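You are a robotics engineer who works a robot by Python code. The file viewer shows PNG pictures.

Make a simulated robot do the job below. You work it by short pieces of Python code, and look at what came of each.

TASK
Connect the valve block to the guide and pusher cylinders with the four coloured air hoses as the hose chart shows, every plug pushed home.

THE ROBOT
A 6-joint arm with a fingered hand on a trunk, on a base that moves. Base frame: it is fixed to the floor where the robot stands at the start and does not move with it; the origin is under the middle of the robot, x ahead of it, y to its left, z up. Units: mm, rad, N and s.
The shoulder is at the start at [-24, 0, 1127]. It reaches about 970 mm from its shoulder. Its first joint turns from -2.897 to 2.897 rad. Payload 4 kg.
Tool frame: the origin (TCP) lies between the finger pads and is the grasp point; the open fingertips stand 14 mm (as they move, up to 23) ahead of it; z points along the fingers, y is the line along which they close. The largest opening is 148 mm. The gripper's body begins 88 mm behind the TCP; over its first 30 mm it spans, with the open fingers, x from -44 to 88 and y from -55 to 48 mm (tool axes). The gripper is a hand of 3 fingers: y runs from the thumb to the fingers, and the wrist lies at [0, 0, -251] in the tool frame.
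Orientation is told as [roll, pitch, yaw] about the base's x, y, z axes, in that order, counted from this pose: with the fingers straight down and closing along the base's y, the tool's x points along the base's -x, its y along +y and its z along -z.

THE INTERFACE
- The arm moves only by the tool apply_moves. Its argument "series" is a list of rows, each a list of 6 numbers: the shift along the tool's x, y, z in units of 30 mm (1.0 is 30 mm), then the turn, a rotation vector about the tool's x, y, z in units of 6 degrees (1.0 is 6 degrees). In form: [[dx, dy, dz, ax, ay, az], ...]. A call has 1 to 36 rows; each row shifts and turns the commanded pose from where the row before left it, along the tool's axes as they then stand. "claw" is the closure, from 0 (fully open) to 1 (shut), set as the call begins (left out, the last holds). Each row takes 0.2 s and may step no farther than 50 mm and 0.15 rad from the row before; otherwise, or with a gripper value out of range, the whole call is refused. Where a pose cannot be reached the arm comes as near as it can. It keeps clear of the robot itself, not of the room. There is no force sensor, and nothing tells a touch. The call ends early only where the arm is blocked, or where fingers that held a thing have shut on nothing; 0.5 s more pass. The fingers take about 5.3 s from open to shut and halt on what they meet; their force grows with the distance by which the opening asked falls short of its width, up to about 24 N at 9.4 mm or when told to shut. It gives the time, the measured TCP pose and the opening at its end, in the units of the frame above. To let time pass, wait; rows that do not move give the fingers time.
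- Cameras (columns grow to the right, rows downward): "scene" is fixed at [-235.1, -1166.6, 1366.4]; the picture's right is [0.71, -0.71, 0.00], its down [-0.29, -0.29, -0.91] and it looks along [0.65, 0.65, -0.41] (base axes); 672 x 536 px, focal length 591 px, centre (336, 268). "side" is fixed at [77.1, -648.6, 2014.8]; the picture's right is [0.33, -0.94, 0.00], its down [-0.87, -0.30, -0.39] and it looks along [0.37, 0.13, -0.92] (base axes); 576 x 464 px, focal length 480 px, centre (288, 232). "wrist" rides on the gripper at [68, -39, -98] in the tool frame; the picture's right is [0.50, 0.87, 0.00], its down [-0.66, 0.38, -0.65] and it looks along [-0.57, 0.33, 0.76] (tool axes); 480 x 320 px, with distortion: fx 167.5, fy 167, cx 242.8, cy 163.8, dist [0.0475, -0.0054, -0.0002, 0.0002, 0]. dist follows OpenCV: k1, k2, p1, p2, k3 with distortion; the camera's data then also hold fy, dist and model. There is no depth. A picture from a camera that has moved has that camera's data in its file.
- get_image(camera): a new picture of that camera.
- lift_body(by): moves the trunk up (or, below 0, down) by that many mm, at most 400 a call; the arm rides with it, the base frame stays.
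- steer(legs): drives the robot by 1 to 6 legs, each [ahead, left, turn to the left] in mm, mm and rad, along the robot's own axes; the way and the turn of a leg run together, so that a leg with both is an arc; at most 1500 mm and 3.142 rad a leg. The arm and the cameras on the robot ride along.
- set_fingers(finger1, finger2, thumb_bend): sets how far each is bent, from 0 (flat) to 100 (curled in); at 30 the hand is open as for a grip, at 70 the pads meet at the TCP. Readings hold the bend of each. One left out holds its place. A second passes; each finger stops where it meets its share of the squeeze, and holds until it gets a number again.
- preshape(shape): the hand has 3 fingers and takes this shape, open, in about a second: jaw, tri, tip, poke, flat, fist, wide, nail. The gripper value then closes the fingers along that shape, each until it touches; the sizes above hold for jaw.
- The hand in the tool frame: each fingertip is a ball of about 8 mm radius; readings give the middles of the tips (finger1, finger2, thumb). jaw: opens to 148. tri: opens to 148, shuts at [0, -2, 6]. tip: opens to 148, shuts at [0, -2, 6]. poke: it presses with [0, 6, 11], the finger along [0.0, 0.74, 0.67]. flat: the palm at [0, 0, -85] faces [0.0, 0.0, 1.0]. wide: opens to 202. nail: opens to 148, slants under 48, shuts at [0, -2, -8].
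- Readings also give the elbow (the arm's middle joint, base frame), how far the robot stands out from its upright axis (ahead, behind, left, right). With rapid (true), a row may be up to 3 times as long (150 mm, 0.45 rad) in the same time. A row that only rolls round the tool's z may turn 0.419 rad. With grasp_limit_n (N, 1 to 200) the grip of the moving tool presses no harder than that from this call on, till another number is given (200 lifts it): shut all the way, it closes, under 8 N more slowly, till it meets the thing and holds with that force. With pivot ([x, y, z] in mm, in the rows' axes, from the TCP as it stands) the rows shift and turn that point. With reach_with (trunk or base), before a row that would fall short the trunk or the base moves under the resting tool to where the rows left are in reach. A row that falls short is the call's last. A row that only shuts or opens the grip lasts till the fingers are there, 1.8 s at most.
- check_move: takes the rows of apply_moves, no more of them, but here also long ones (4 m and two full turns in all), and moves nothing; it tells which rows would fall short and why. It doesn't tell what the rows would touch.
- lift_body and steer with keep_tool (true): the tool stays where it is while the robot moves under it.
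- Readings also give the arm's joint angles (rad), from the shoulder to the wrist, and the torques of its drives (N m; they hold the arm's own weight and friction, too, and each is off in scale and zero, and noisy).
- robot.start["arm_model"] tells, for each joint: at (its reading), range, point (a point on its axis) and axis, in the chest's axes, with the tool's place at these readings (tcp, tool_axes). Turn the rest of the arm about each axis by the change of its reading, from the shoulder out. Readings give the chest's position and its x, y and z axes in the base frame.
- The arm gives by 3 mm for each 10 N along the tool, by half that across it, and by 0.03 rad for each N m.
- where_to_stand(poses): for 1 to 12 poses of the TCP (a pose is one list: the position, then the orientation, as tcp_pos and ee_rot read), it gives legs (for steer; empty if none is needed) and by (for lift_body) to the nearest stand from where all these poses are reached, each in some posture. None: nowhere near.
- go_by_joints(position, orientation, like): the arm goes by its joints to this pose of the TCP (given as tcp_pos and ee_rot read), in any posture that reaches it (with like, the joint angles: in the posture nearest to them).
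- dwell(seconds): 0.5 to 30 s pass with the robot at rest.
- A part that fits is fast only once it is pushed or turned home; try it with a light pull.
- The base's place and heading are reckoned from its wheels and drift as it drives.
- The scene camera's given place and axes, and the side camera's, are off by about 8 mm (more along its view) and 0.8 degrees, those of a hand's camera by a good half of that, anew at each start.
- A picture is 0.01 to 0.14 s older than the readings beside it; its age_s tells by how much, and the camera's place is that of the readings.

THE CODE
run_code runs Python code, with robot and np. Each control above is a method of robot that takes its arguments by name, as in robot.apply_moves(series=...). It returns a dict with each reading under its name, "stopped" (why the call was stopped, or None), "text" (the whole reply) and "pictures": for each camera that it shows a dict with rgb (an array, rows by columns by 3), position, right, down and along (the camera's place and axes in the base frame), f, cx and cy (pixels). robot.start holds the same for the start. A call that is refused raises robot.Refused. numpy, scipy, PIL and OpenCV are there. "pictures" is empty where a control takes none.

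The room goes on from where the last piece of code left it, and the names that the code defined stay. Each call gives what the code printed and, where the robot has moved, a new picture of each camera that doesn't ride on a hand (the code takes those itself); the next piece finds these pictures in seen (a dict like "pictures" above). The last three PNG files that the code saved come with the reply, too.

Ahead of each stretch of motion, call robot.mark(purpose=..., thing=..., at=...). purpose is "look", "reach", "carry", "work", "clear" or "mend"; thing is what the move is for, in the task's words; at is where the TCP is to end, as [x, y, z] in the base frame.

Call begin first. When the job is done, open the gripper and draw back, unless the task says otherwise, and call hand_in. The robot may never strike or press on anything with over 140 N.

Request:
begin()

```text
The code runs in /workdir/runs/start0.
time_s: 0.0
tcp_pos: [178.7, -296.6, 1229.1]
ee_rot: [0.001, 0.001, 0.0]
grip_width: 147.8
shape: jaw
bend: [30.0, 30.0, 30.0]
fingertips: [[71.3, 41.7, 6.4], [-70.5, 41.3, 6.3], [0.2, -81.3, 6.3]]
joint angles: [1.093, -0.138, 0.0, 1.817, 0.119, 1.403, -2.681]
joint torques: [0.98, -8.17, 0.17, -7.65, 0.01, -0.14, 0.01]
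elbow: [17.6, 12.3, 1502.7]
trunk travel left (down, up): [-276.0, 40.0]
robot x, y, heading: [-0.0, 3.3, -0.0]
stands out: [260.0, 277.0, 356.0, 387.0]
chest position: [-53.4, 1.4, 1130.2]
chest axes: [[0.9914, 0.0, -0.1306], [0.0, 1.0, 0.0], [0.1306, 0.0, 0.9914]]
at 0 s; pictures: scene, side
```

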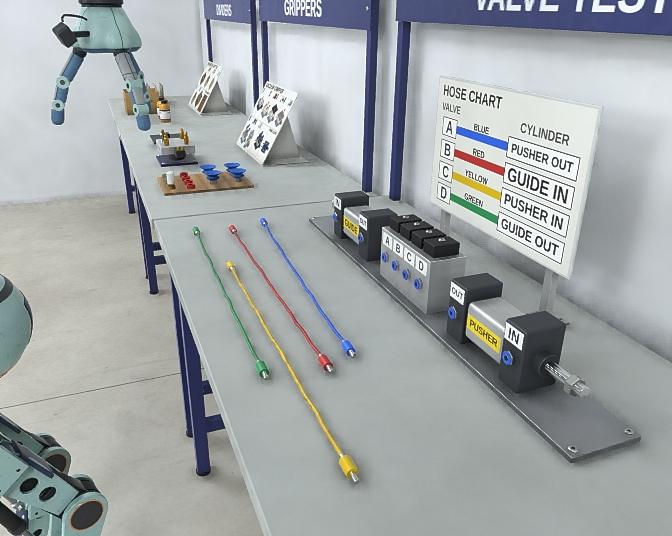

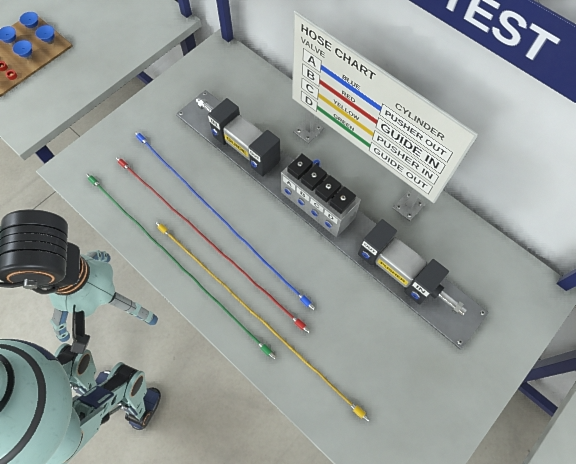

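```python
import cv2, json
from PIL import Image
s=robot.start
for k,v in s.items():
    if k!='pictures': print(k, v)
for k,p in s['pictures'].items():
    print(k,{a:b for a,b in p.items() if a!='rgb'})
def save(rgb,name,box=None,sc=1):
    im=Image.fromarray(rgb)
    if box: im=im.crop(box)
    im=im.resize((int(im.width*sc),int(im.height*sc)),Image.BICUBIC)
    im.save(name)
P0=s['pictures']
save(P0['scene']['rgb'],'a.png',(300,150,672,480),4)
save(P0['side']['rgb'],'b.png',(60,60,520,440),3)
w=robot.get_image(camera='wrist')
print(w.keys()); print(w['text'])
save(w['pictures']['wrist']['rgb'],'c.png',None,2)
print({a:b for a,b in w['pictures']['wrist'].items() if a!='rgb'})
```

```text
stopped None
text time_s: 0.0
tcp_pos: [178.7, -296.6, 1229.1]
ee_rot: [0.001, 0.001, 0.0]
grip_width: 147.8
shape: jaw
bend: [30.0, 30.0, 30.0]
fingertips: [[71.3, 41.7, 6.4], [-70.5, 41.3, 6.3], [0.2, -81.3, 6.3]]
joint angles: [1.093, -0.138, 0.0, 1.817, 0.119, 1.403, -2.681]
joint torques: [0.98, -8.17, 0.17, -7.65, 0.01, -0.14, 0.01]
elbow: [17.6, 12.3, 1502.7]
trunk travel left (down, up): [-276.0, 40.0]
robot x, y, heading: [-0.0, 3.3, -0.0]
stands out: [260.0, 277.0, 356.0, 387.0]
chest position: [-53.4, 1.4, 1130.2]
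chest axes: [[0.9914, 0.0, -0.1306], [0.0, 1.0, 0.0], [0.1306, 0.0, 0.9914]]
time_s 0.0
tcp_pos [178.7, -296.6, 1229.1]
ee_rot [0.001, 0.001, 0.0]
grip_width 147.8
shape jaw
bend [30.0, 30.0, 30.0]
fingertips [[71.3, 41.7, 6.4], [-70.5, 41.3, 6.3], [0.2, -81.3, 6.3]]
joint angles [1.093, -0.138, 0.0, 1.817, 0.119, 1.403, -2.681]
joint torques [0.98, -8.17, 0.17, -7.65, 0.01, -0.14, 0.01]
elbow [17.6, 12.3, 1502.7]
trunk travel left (down, up) [-276.0, 40.0]
robot x, y, heading [-0.0, 3.3, -0.0]
stands out [260.0, 277.0, 356.0, 387.0]
chest position [-53.4, 1.4, 1130.2]
chest axes [[0.9914, 0.0, -0.1306], [0.0, 1.0, 0.0], [0.1306, 0.0, 0.9914]]
arm_model {'at': [1.09275, -0.13788, 0.0, 1.81741, 0.11816, 1.40255, -2.67995], 'range': [[-2.86234, 2.86234], [-1.46608, 2.05949], [0.0, 0.0], [0.03491, 2.56563], [-2.86234, 2.86234], [-2.00713, 2.00713], [-3.00197, 3.00197]], 'point': [[30.0, 0.0, -167.5], [30.0, 0.0, 0.0], [22.9, 13.7, 111.3], [23.6, 12.3, 376.1], [76.1, -89.0, 401.9], [183.6, -296.4, 376.4], [192.8, -296.4, 307.0]], 'axis': [[0.0, 0.0, -1.0], [0.8879, 0.4601, 0.0], [0.0, 0.0, 0.0], [0.8879, 0.4601, 0.0], [0.4574, -0.8826, -0.1084], [0.8875, 0.4456, 0.1172], [0.131, 0.0, -0.9914]], 'slides': [False, False, False, False, False, False, False], 'tcp': [216.4, -296.4, 127.9], 'tool_axes': [[-0.9914, -0.0002, -0.131], [-0.0002, 1.0, -0.0001], [0.131, 0.0, -0.9914]]}
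scene {'position': array([ -235.1, -1166.6,  1366.4]), 'right': array([ 0.7073, -0.7069,  0.    ]), 'down': array([-0.2882, -0.2884, -0.9131]), 'along': array([ 0.6455,  0.6458, -0.4077]), 'f': 591.3, 'cx': 336.0, 'cy': 268.0, 'age_s': 0.081}
wrist {'position': array([ 108.6, -336.2, 1327. ]), 'right': array([-4.988e-01,  8.667e-01,  3.000e-04]), 'down': array([0.6556, 0.3771, 0.6542]), 'along': array([ 0.5669,  0.3265, -0.7563]), 'f': 167.5, 'cx': 242.8, 'cy': 163.8, 'fy': 167.0, 'dist': array([ 0.0475, -0.0054, -0.0002,  0.0002,  0.    ]), 'model': 'radial', 'age_s': 0.04}
side {'position': array([  77.1, -648.6, 2014.8]), 'right': array([ 0.3295, -0.9442,  0.    ]), 'down': array([-0.8706, -0.3038, -0.387 ]), 'along': array([ 0.3654,  0.1275, -0.9221]), 'f': 480.2, 'cx': 288.0, 'cy': 232.0, 'age_s': 0.084}
dict_keys(['stopped', 'text', 'taken', 'pictures'])
taken
{'position': array([ 108.6, -336.2, 1327. ]), 'right': array([-4.988e-01,  8.667e-01,  3.000e-04]), 'down': array([0.6556, 0.3771, 0.6542]), 'along': array([ 0.5669,  0.3265, -0.7563]), 'f': 167.5, 'cx': 242.8, 'cy': 163.8, 'fy': 167.0, 'dist': array([ 0.0475, -0.0054, -0.0002,  0.0002,  0.    ]), 'model': 'radial', 'age_s': 0.04}
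at 0 s; pictures: a.png, b.png, c.png
```

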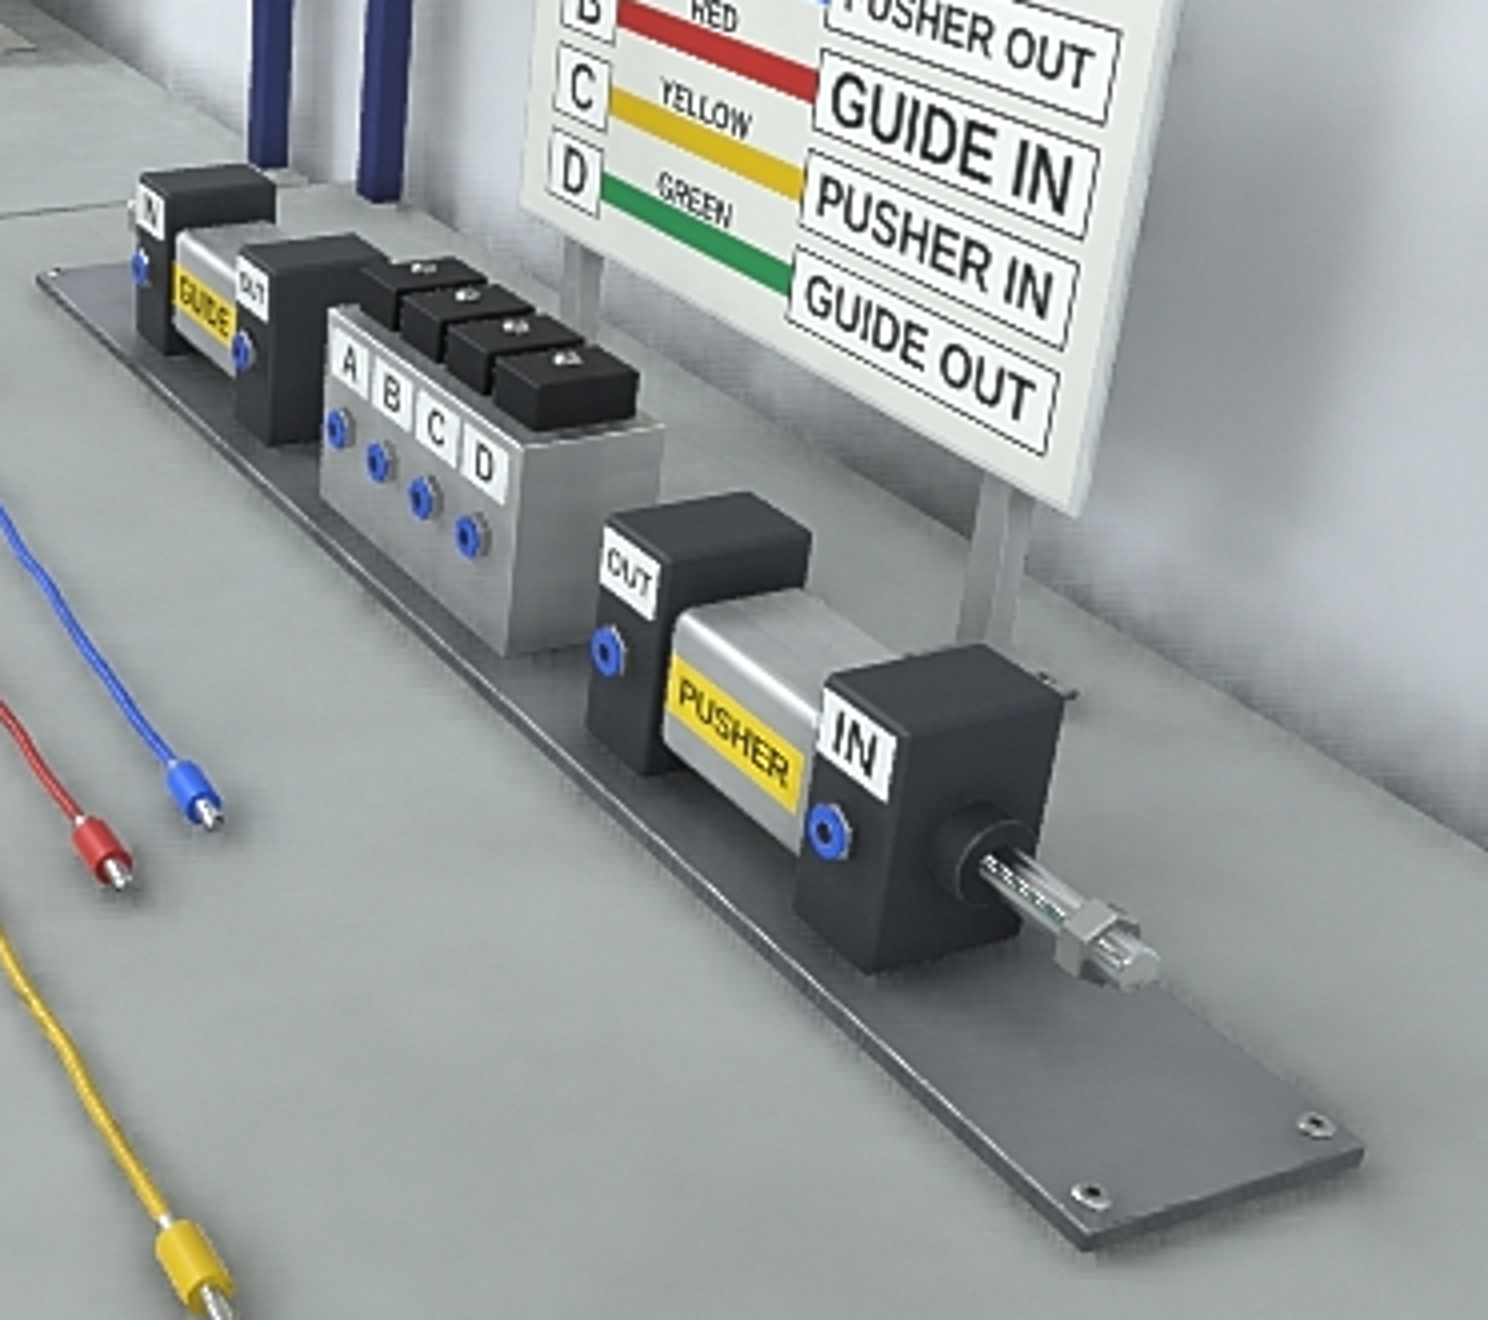

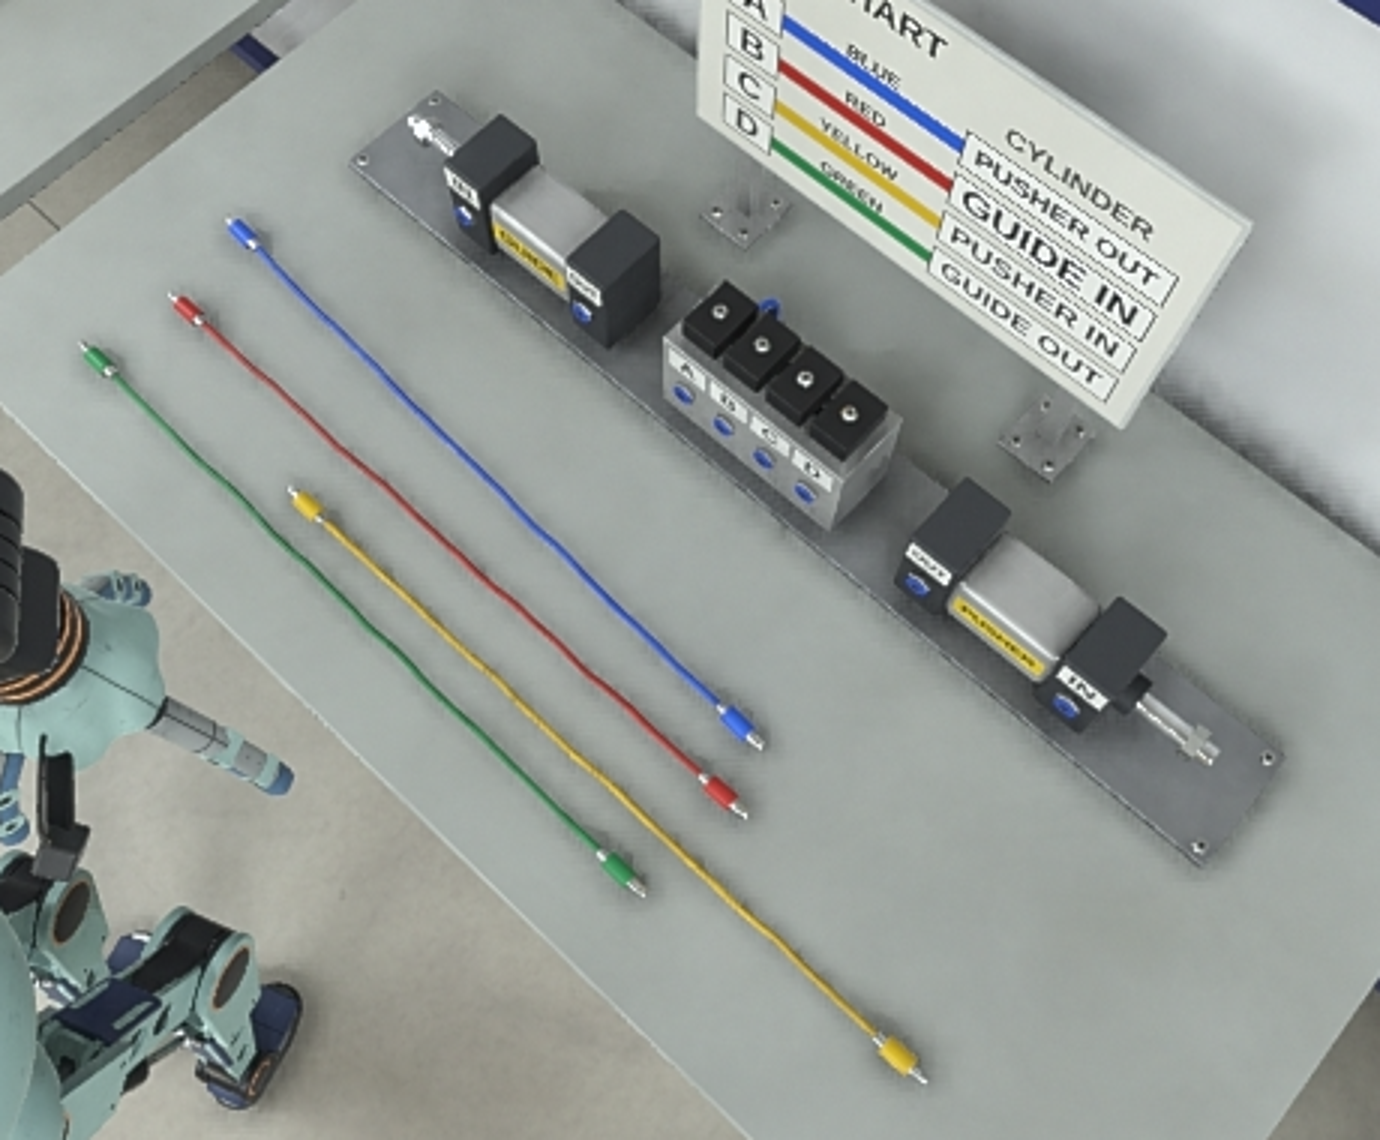

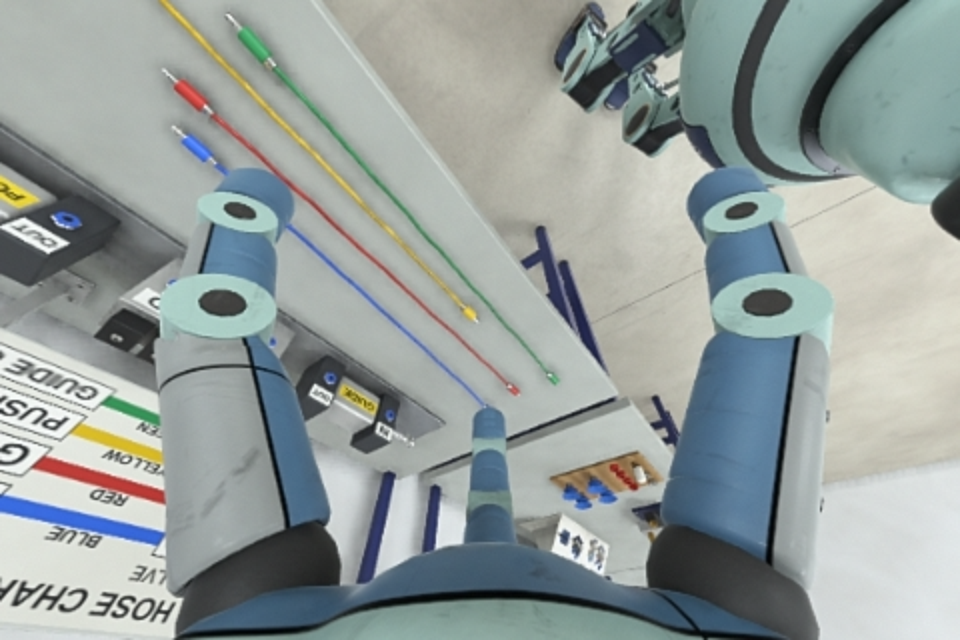

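```python
from scipy.spatial.transform import Rotation as Rot
from scipy.optimize import least_squares
np.set_printoptions(precision=2,suppress=True,linewidth=160)
def camR(p): return np.array([p['right'],p['down'],p['along']],float)
def ray(p,uv):
    u,v=uv
    if 'dist' in p and p['dist'] is not None:
        K=np.array([[p['f'],0,p['cx']],[0,p['fy'],p['cy']],[0,0,1]])
        xy=cv2.undistortPoints(np.array([[[u,v]]],float),K,np.array(p['dist'],float))[0,0]
    else: xy=[(u-p['cx'])/p['f'],(v-p['cy'])/p['f']]
    d=camR(p).T@np.array([xy[0],xy[1],1]); return np.array(p['position'],float),d/np.linalg.norm(d)
def proj(p,X):
    X=np.atleast_2d(np.array(X,float)); c=(X-np.array(p['position']))@camR(p).T
    x=c[:,0]/c[:,2]; y=c[:,1]/c[:,2]
    if 'dist' in p and p['dist'] is not None:
        k1,k2,p1,p2,k3=p['dist']; r=x*x+y*y; g=1+k1*r+k2*r*r+k3*r**3
        xd=x*g+2*p1*x*y+p2*(r+2*x*x); yd=y*g+p1*(r+2*y*y)+2*p2*x*y
        o=np.stack([xd*p['f']+p['cx'],yd*p['fy']+p['cy']],1)
    else: o=np.stack([x*p['f']+p['cx'],y*p['f']+p['cy']],1)
    return o if len(o)>1 else o[0]
def tri(obs):
    A=np.zeros((3,3));b=np.zeros(3)
    for p,uv in obs:
        o,d=ray(p,uv);M=np.eye(3)-np.outer(d,d);A+=M;b+=M@o
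    X=np.linalg.solve(A,b)
    return X,[np.round(proj(p,X)-uv,1) for p,uv in obs]
def onz(p,uv,z):
    o,d=ray(p,uv); return o+d*(z-o[2])/d[2]
sc=lambda x,y:(300+x/4,150+y/4)
sd=lambda x,y:(60+x/3,60+y/3)
ports={'GI':(sc(139,268),sd(463,215)),'GO':(sc(241,351),sd(582,313)),'A':(sc(337,430),sd(683,393)),'B':(sc(377,463),sd(723,425)),'C':(sc(421,498),sd(763,458)),'D':(sc(468,537),sd(804,492)),'PO':(sc(605,652),sd(917,584)),'PI':(sc(826,832),sd(1066,707)),
's1':(sc(1091,1194),sd(1199,847)),'s2':(sc(1316,1124),sd(1268,757))}
for k,(a,b) in ports.items(): print(k,*tri([(P0['scene'],a),(P0['side'],b)]))
save(P0['scene']['rgb'],'a.png',(180,200,300,290),10)
save(P0['scene']['rgb'],'b.png',(240,320,400,500),7)
save(P0['side']['rgb'],'c.png',(240,280,390,430),8)
```

```text
GI [ 736.34 -197.25  891.33] [array([ 2. , -0.4]), array([-1.5,  0.9])]
GO [ 674.54 -339.07  892.59] [array([ 2. , -0.4]), array([-1.4,  0.8])]
A [ 627.51 -450.77  892.84] [array([ 2.5, -0.5]), array([-1.7,  1. ])]
B [ 608.72 -493.6   893.74] [array([ 2.8, -0.6]), array([-1.9,  1.1])]
C [ 589.98 -536.26  894.57] [array([ 2.8, -0.6]), array([-1.9,  1. ])]
D [ 571.23 -578.99  894.72] [array([ 2.9, -0.6]), array([-1.9,  1. ])]
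PO [ 521.23 -690.97  896.78] [array([ 3.8, -0.9]), array([-2.3,  1.1])]
PI [ 458.88 -830.31  900.13] [array([ 4.5, -1. ]), array([-2.5,  1. ])]
s1 [ 398.53 -964.98  853.73] [array([ 4.8, -0.8]), array([-2.4,  0.8])]
s2 [  488.97 -1002.67   851.19] [array([ 6.1, -1.1]), array([-3.1,  0.9])]
at 0 s; pictures: a.png, b.png, c.png
```

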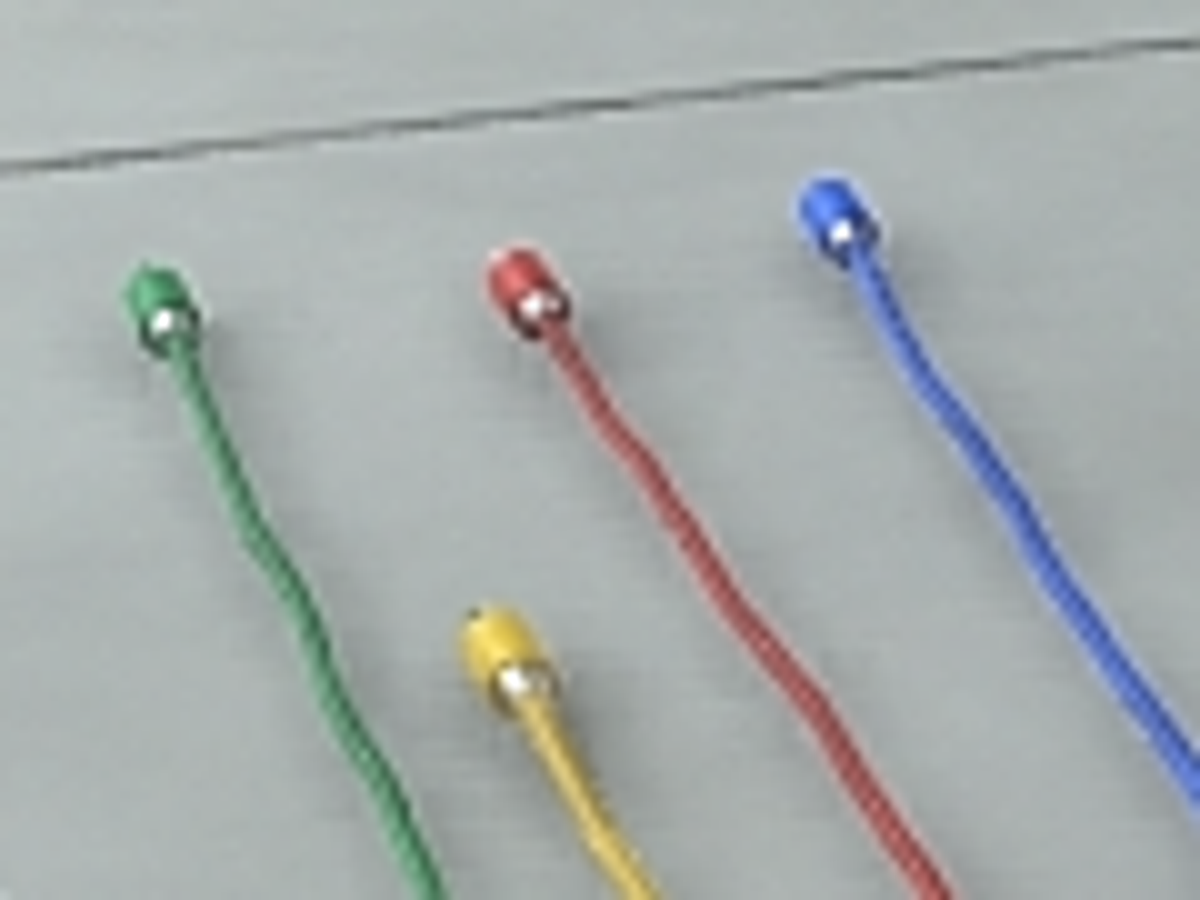

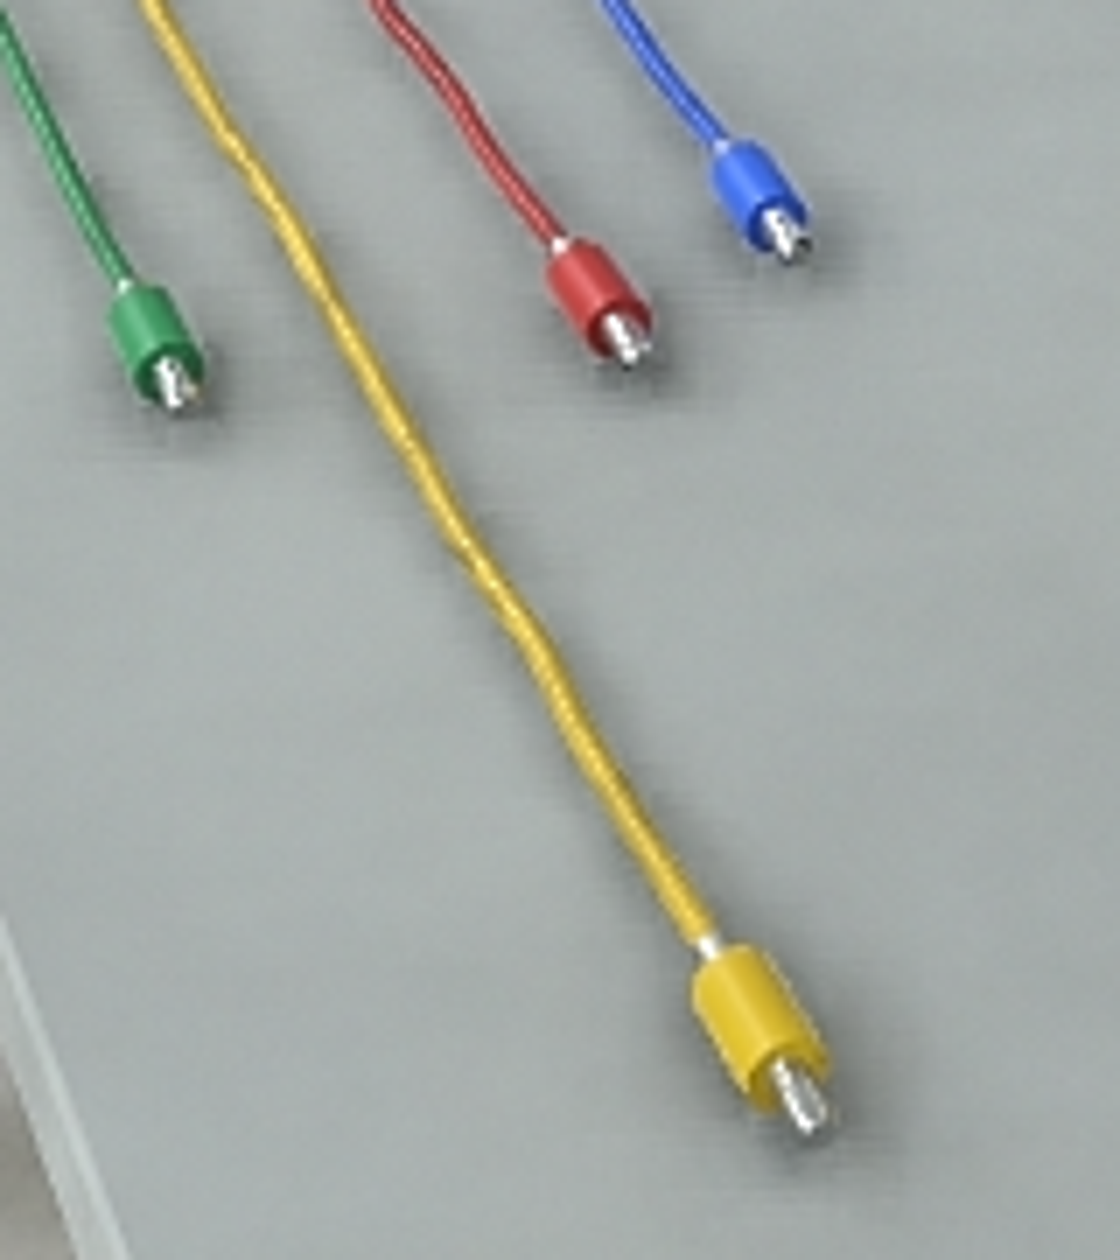

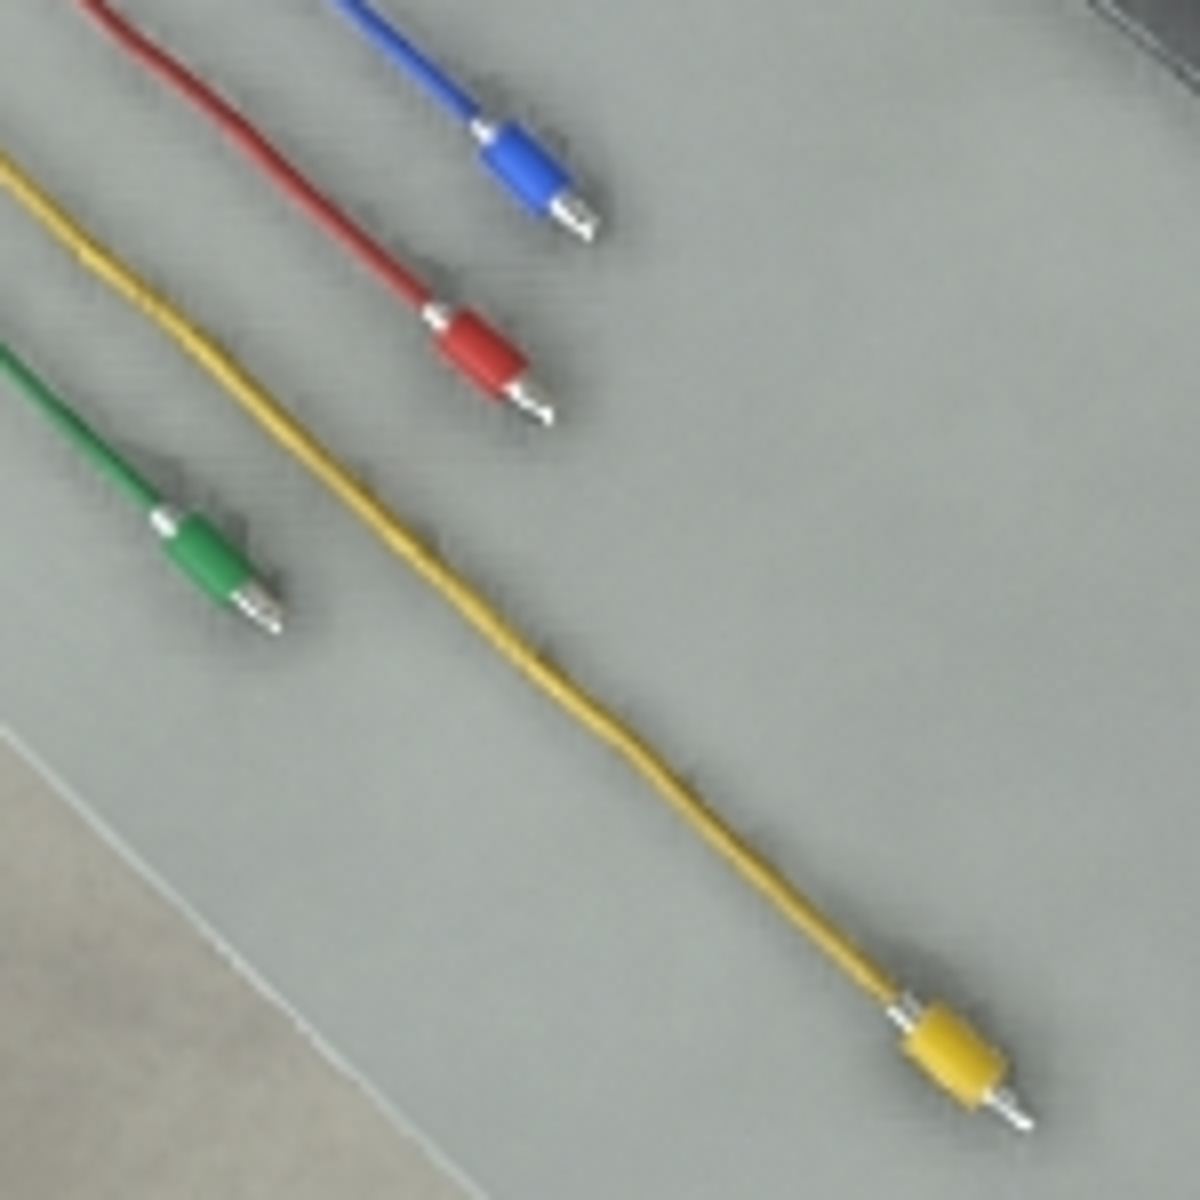

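```python
save(P0['scene']['rgb'],'a.png',(30,0,180,150),8)
save(P0['scene']['rgb'],'b.png',(370,215,530,385),8)
save(P0['wrist']['rgb'],'c.png',(0,0,300,240),5)
print(robot.check_move(series=[[0,0,1,0,0,0]])['text'])
print([a for a in dir(robot) if not a.startswith('_')])
```

```text
every row is in reach
fingertips at the last pose, as now bent (base frame): [[107.0, -255.0, 1193.0], [249.0, -255.0, 1194.0], [178.0, -378.0, 1194.0]]
['Refused', 'start']
at 0 s; pictures: scene, side, a.png, b.png, c.png
```

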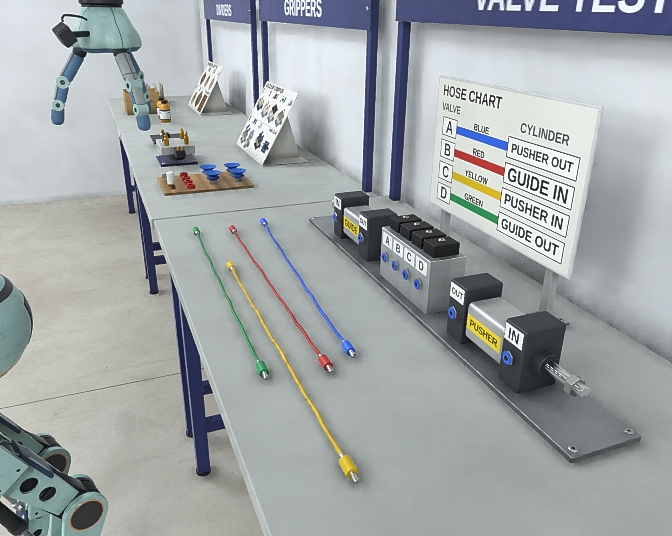

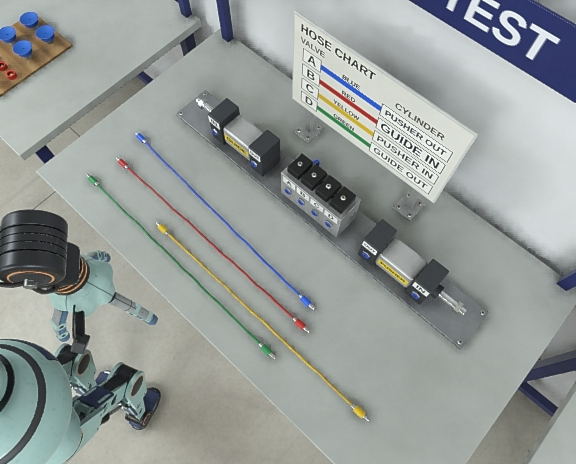

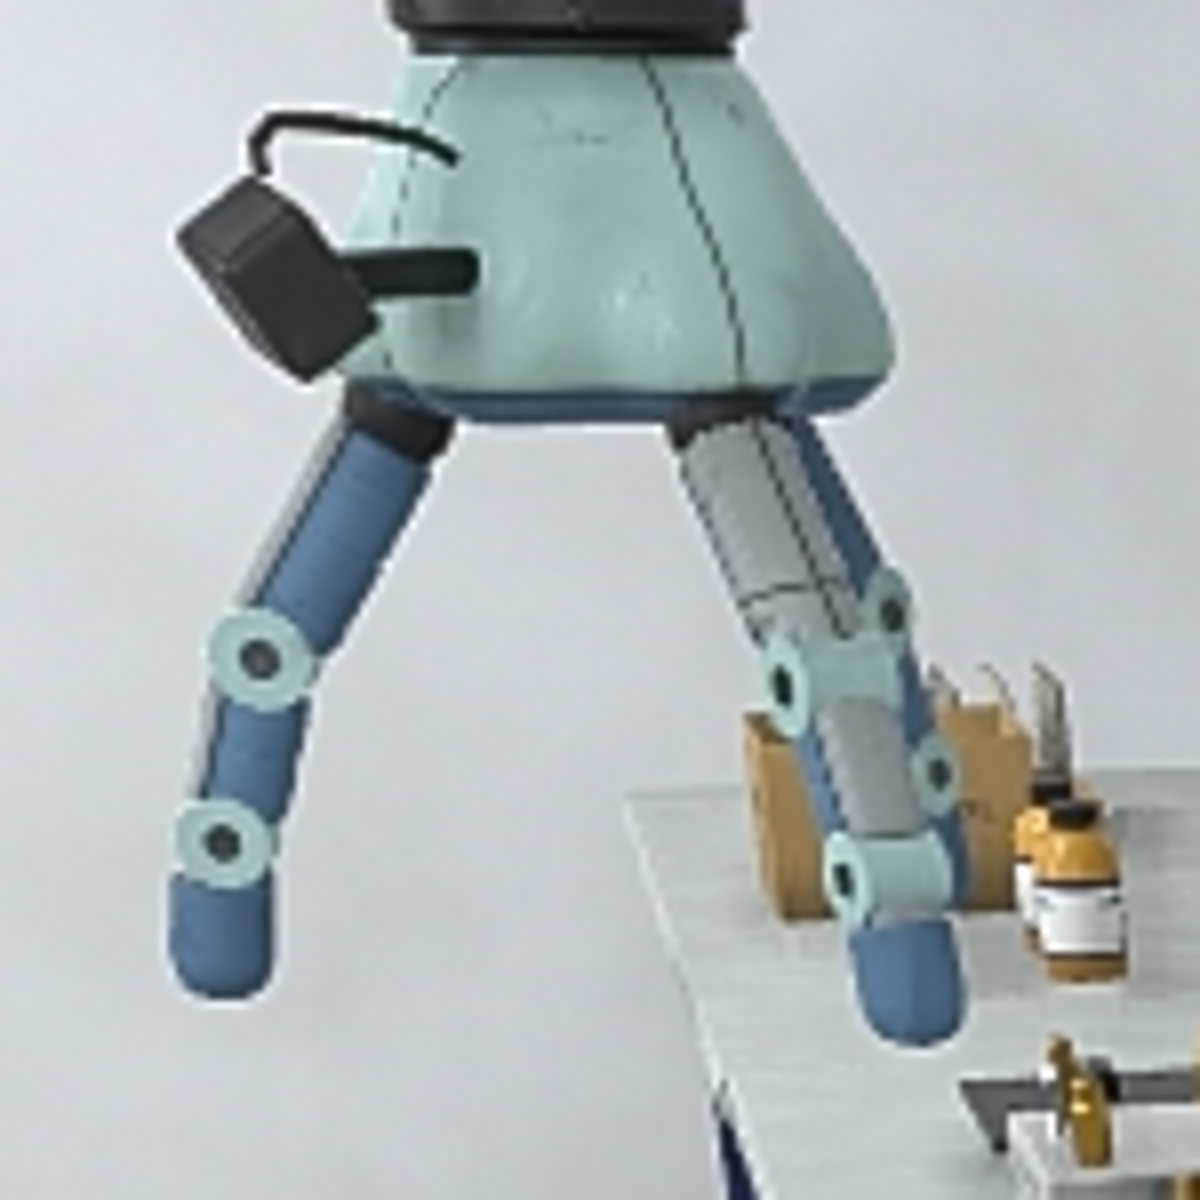

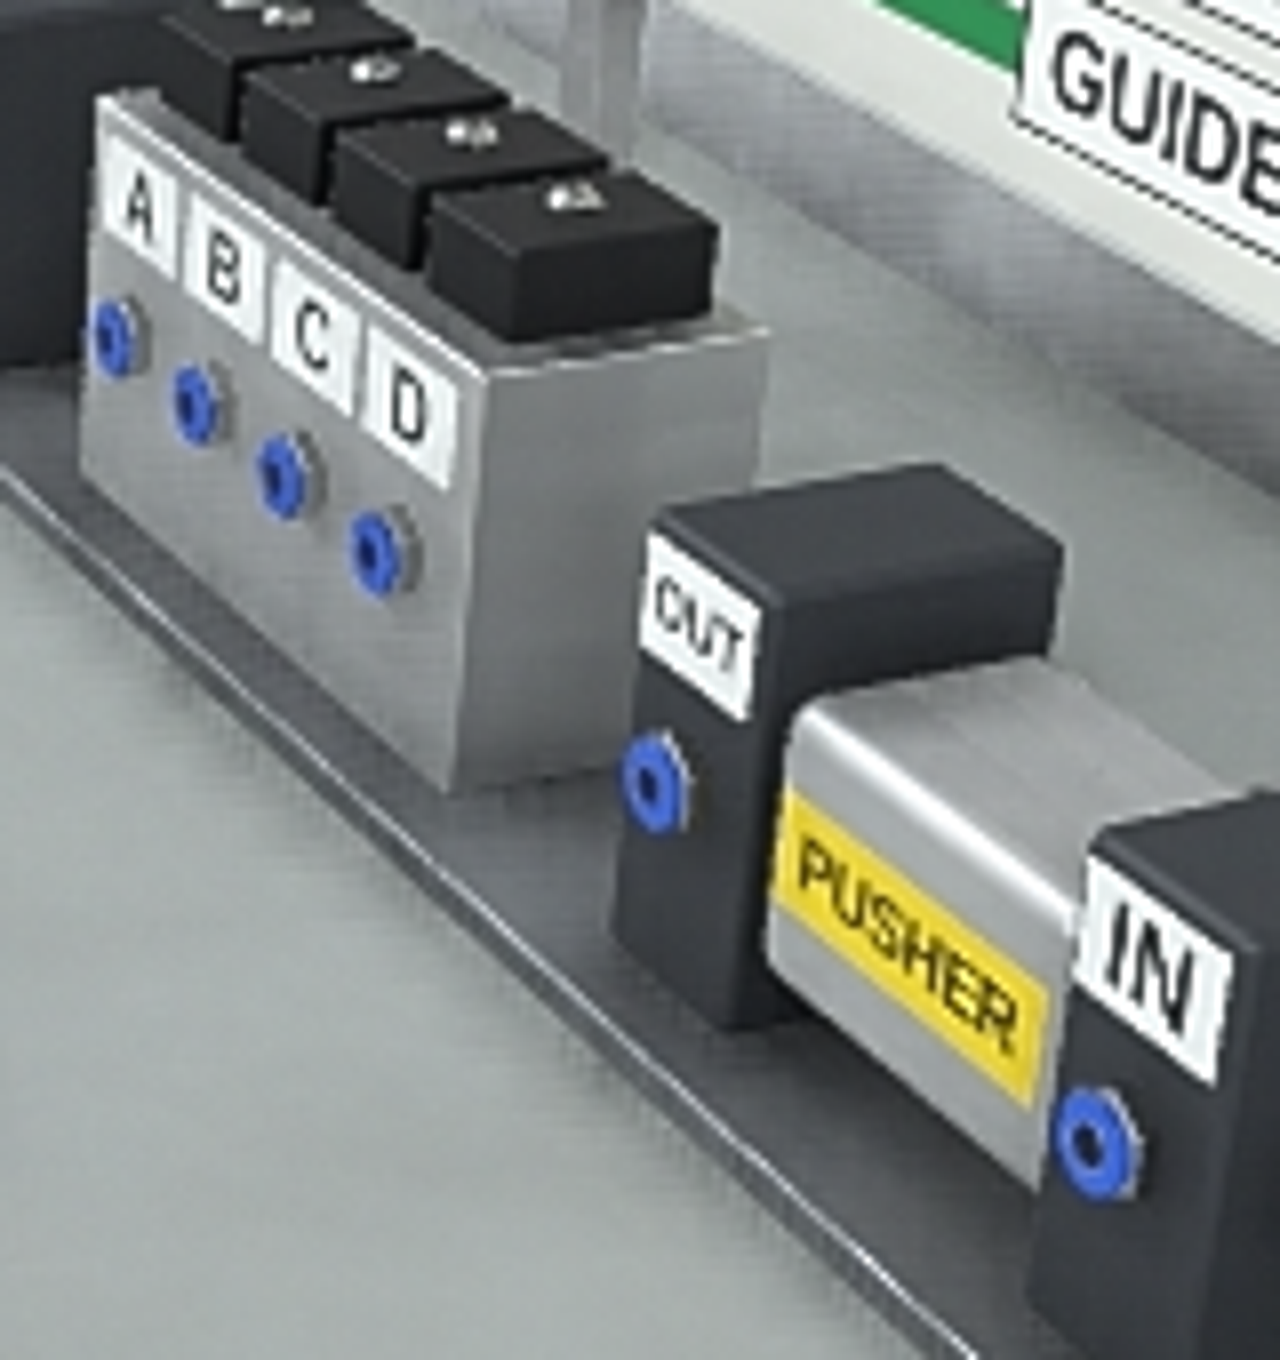

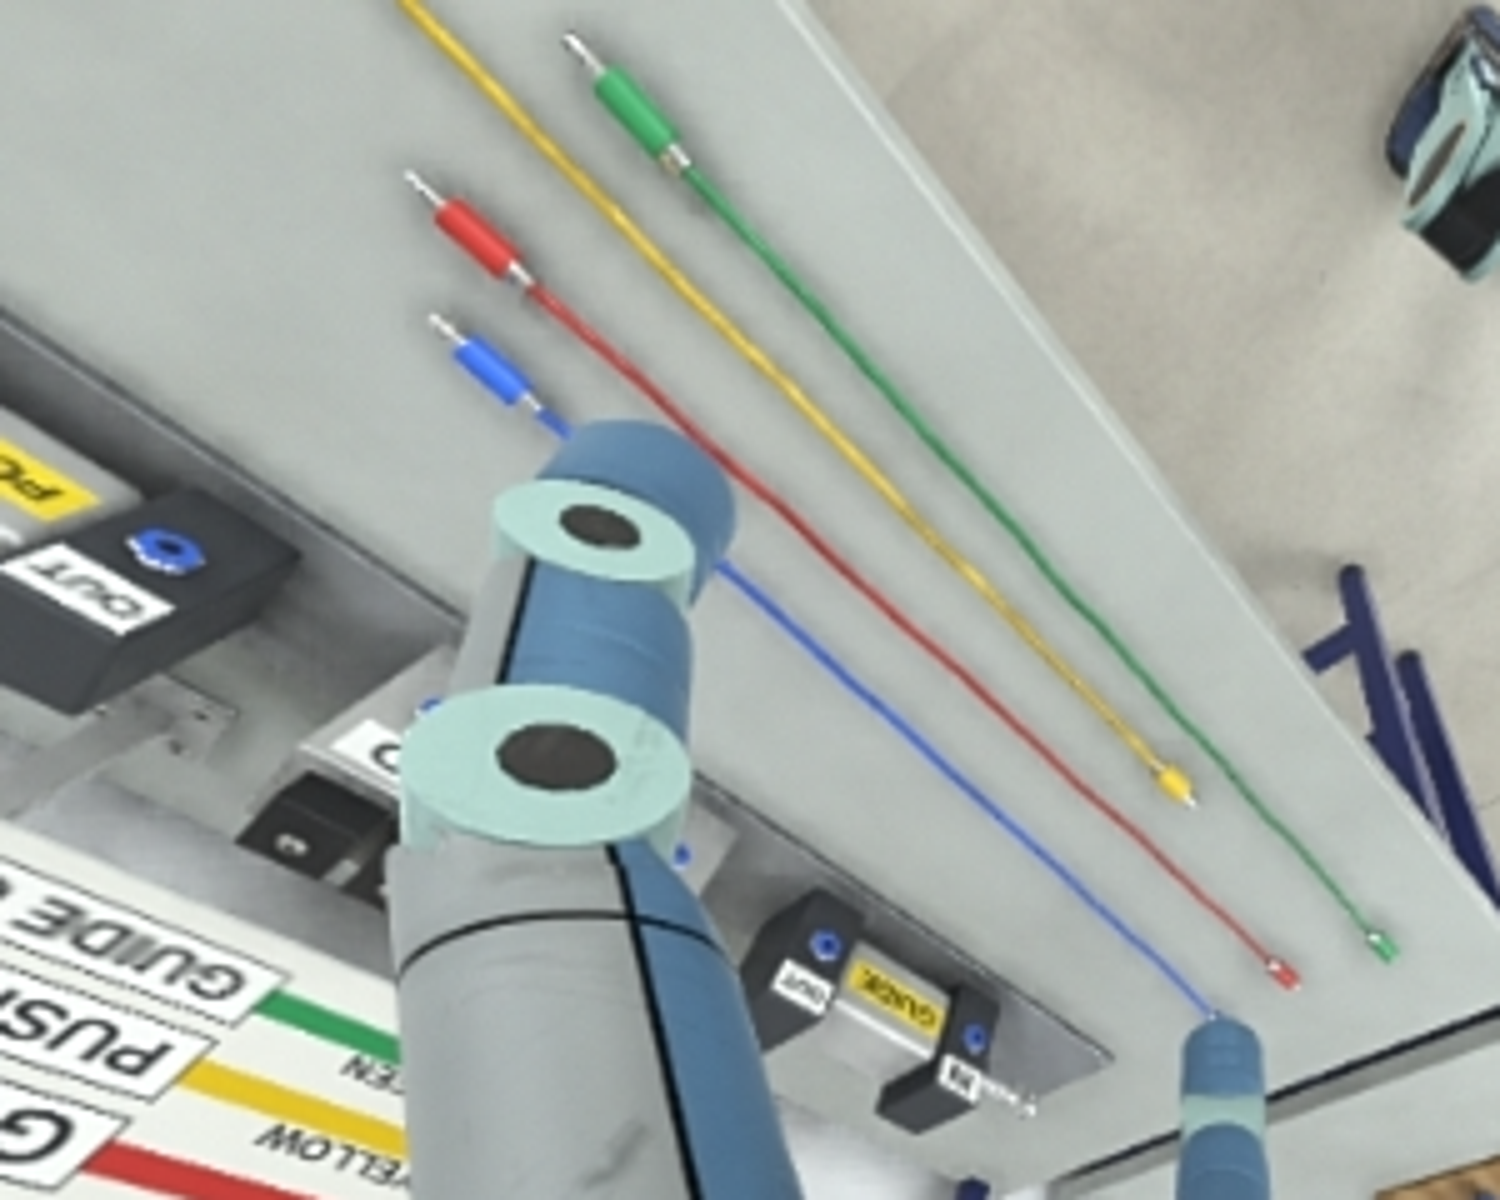

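```python
R0=np.diag([-1.,1,-1])
def e2R(e): return Rot.from_euler('xyz',e).as_matrix()@R0
def R2e(R): return Rot.from_matrix(R@R0.T).as_euler('xyz')
def c_(x0,y0,s): return lambda x,y:(x0+x/s,y0+y/s)
sA=c_(180,200,10); sB=c_(240,320,7); dC=c_(240,280,8); sP=c_(370,215,8); wr=c_(0,0,5); sH=c_(30,0,8)
obs0={ # name: scene, side, wrist
'GI':(sc(139,268),sd(463,215),wr(973,1036)),'GO':(sc(241,351),sd(582,313),wr(825,944)),
'A':(sP(110,340),sd(683,393),wr(680,854)),'B':(sP(192,406),sd(723,425),None),'C':(sP(279,478),sd(763,458),None),'D':(sP(373,554),sd(804,492),None),
'PO':(sP(650,783),sd(917,584),wr(168,548)),'PI':(sP(1091,1143),sd(1066,707),None),
's1':(sc(1091,1194),sd(1199,847),None),'s2':(sc(1316,1124),sd(1268,757),None),
'gL':(sA(163,305),sd(97,360),wr(1384,948)),'rL':(sA(527,288),sd(186,309),wr(1285,975)),'bL':(sA(836,216),sd(241,233),None),'yL':(sA(505,655),sd(307,504),wr(1176,783)),
'gR':(sB(155,345),dC(209,560),wr(636,113)),'rR':(sB(598,298),dC(483,355),wr(477,237)),'bR':(sB(758,195),dC(526,170),wr(493,372)),'yR':(sB(762,1028),dC(955,1056),None),
'gRt':(sB(183,396),dC(278,622),wr(568,37)),'rRt':(sB(635,351),dC(553,416),wr(408,176)),'bRt':(sB(797,246),dC(596,231),wr(432,317)),
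'vtr':(sP(490,374),sd(838,490),wr(300,748)),'vbr':(sP(452,793),sd(832,528),wr(443,641)),
}
names=list(obs0)
def adj(p,v):
    q=dict(p); R=camR(p); U,S,Vt=np.linalg.svd(R); R=U@Vt
    R=Rot.from_rotvec(v[3:6]).as_matrix()@R
    q['right'],q['down'],q['along']=R; q['position']=np.array(p['position'])+camR(p).T@v[:3]; return q
X0=np.array([tri([(P0['scene'],obs0[n][0]),(P0['side'],obs0[n][1])])[0] for n in names])
T=np.array(s['tcp_pos']);Rt=e2R(s['ee_rot']);tips=T+np.array(s['fingertips'])@Rt.T
def res(x):
    cs=[adj(P0[k],x[6*i:6*i+6]) for i,k in enumerate(['scene','side','wrist'])]
    X=x[18:].reshape(-1,3); r=[]
    for n,Xn in zip(names,X):
        for c,uv in zip(cs,obs0[n]):
            if uv is not None: r+=list((proj(c,Xn)-uv)/0.4)
    r+=list((proj(cs[0],tips[0])-sH(221,948))/.5)+list((proj(cs[0],tips[2])-sH(912,992))/.5)+list((proj(cs[1],tips[2])-sd(279,779))/.7)
    for i,(a,b) in enumerate([(6,.009),(6,.009),(3,.005)]): r+=list(x[6*i:6*i+3]/a/np.array([1,1,1.5]))+list(x[6*i+3:6*i+6]/b)
    r+=list((X[:8,2]-X[:8,2].mean())/.3)+list((X[10:18,2]-X[10:18,2].mean())/.7)
    return np.array(r)
o=least_squares(res,np.r_[np.zeros(18),X0.ravel()],x_scale='jac')
print(o.cost,o.x[:18].reshape(3,6)*[1,1,1,57,57,57])
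XB=dict(zip(names,o.x[18:].reshape(-1,3)))
Pp=np.array([XB[n] for n in names[:8]]); O=Pp[2:6].mean(0); U=np.linalg.svd(Pp-Pp.mean(0))[2][0]; U*=np.sign(U[1]);U[2]=0;U/=np.linalg.norm(U); N=np.array([U[1],-U[0],0]); print(O,N,np.arctan2(N[1],N[0]))
Z=np.array([0,0,1.])
B=np.array([N,U,Z])
for n in names: print(n,XB[n],B@(XB[n]-O))
CS=adj(P0['scene'],o.x[:6]);CD=adj(P0['side'],o.x[6:12]); x_first=o.x[:18].copy()
zt=XB['gR'][2]-9
for uv in [(37,172),(312,464),(219,29),(490,450)]: X=onz(CD,uv,zt); print('edge',X,B@(X-O))
for uv in [(203,474),(153,293)]: X=onz(CS,uv,0); print('leg',X,B@(X-O))
print('robot',B@(np.zeros(3)-O))
print('knee',tri([(CS,(88,511)),(CD,(137,386))]))
print('chart',[B@(tri([(CS,a),(CD,b)])[0]-O) for a,b in [((440,76),(294,11)),((600,108),(474,137)),((567,278),(434,203))]])
```

```text
61.55665406425127 [[ 0.16 -8.91 -6.46 -0.23 -0.58  0.32]
 [-1.63 -7.72 10.61 -0.03 -0.18 -0.17]
 [-2.16 -0.92 -1.18  0.22 -0.04 -0.04]]
[ 604.84 -518.73  908.29] [ 0.92 -0.4   0.  ] -0.4103976898670945
GI [ 738.93 -208.88  908.41] [ -0.67 337.62   0.12]
GO [ 678.84 -347.    908.39] [ -0.66 186.99   0.1 ]
A [ 632.3  -455.19  908.22] [-0.18 69.22 -0.07]
B [ 614.01 -497.99  908.32] [ 0.13 22.68  0.03]
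C [ 595.69 -539.84  908.3 ] [  0.04 -23.01   0.01]
D [ 577.37 -581.89  908.31] [  0.01 -68.88   0.02]
PO [ 528.28 -692.82  908.45] [  -0.74 -190.18    0.16]
PI [ 468.74 -829.91  908.43] [  -0.65 -339.64    0.14]
s1 [ 409.8  -965.26  859.56] [  -0.69 -487.27  -48.72]
s2 [  498.89 -1003.42   858.65] [  96.22 -486.71  -49.64]
gL [517.75  65.71 856.95] [-313.04  501.16  -51.33]
rL [591.96  13.34 856.81] [-224.1   482.75  -51.47]
bL [683.52   1.92 856.81] [-135.59  508.81  -51.48]
yL [ 448.84 -174.18  856.82] [-280.51  253.69  -51.46]
gR [ 243.44 -538.56  856.66] [-323.48 -162.37  -51.62]
rR [ 327.02 -595.03  856.78] [-224.31 -180.81  -51.51]
bR [ 386.   -589.33  856.55] [-172.5  -152.05  -51.74]
yR [ 183.43 -782.7   856.72] [-281.1  -410.19  -51.57]
gRt [ 232.29 -562.5   859.52] [-324.15 -188.77  -48.77]
rRt [ 316.12 -618.63  858.51] [-224.89 -206.79  -49.78]
bRt [ 374.13 -613.48  857.6 ] [-173.75 -178.94  -50.69]
vtr [ 569.96 -611.77  964.03] [  5.13 -99.23  55.75]
vbr [ 573.54 -612.17  858.29] [  8.58 -98.17 -50.  ]
edge [492.68 227.82 847.66] [-400.7   639.81  -60.62]
edge [  47.69 -714.49  847.66] [-432.78 -401.79  -60.62]
edge [1140.76  -50.    847.66] [304.41 643.62 -60.62]
edge [  201.85 -1076.67   847.66] [-146.93 -672.39  -60.62]
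leg [519.11 159.95   0.  ] [-349.39  588.11 -908.29]
leg [1075.69 1452.67    0.  ] [-354.79 1995.56 -908.29]
robot [-761.58  234.34 -908.29]
knee (array([  65.97, -143.55,  397.85]), [array([-1. ,  0.2]), array([ 0.5, -0.4])])
chart [array([201.33, 234.44, 333.21]), array([ 197.17, -232.01,  332.35]), array([ 196.05, -233.42,   51.77])]
at 0 s; pictures: none, as the robot has not moved
```

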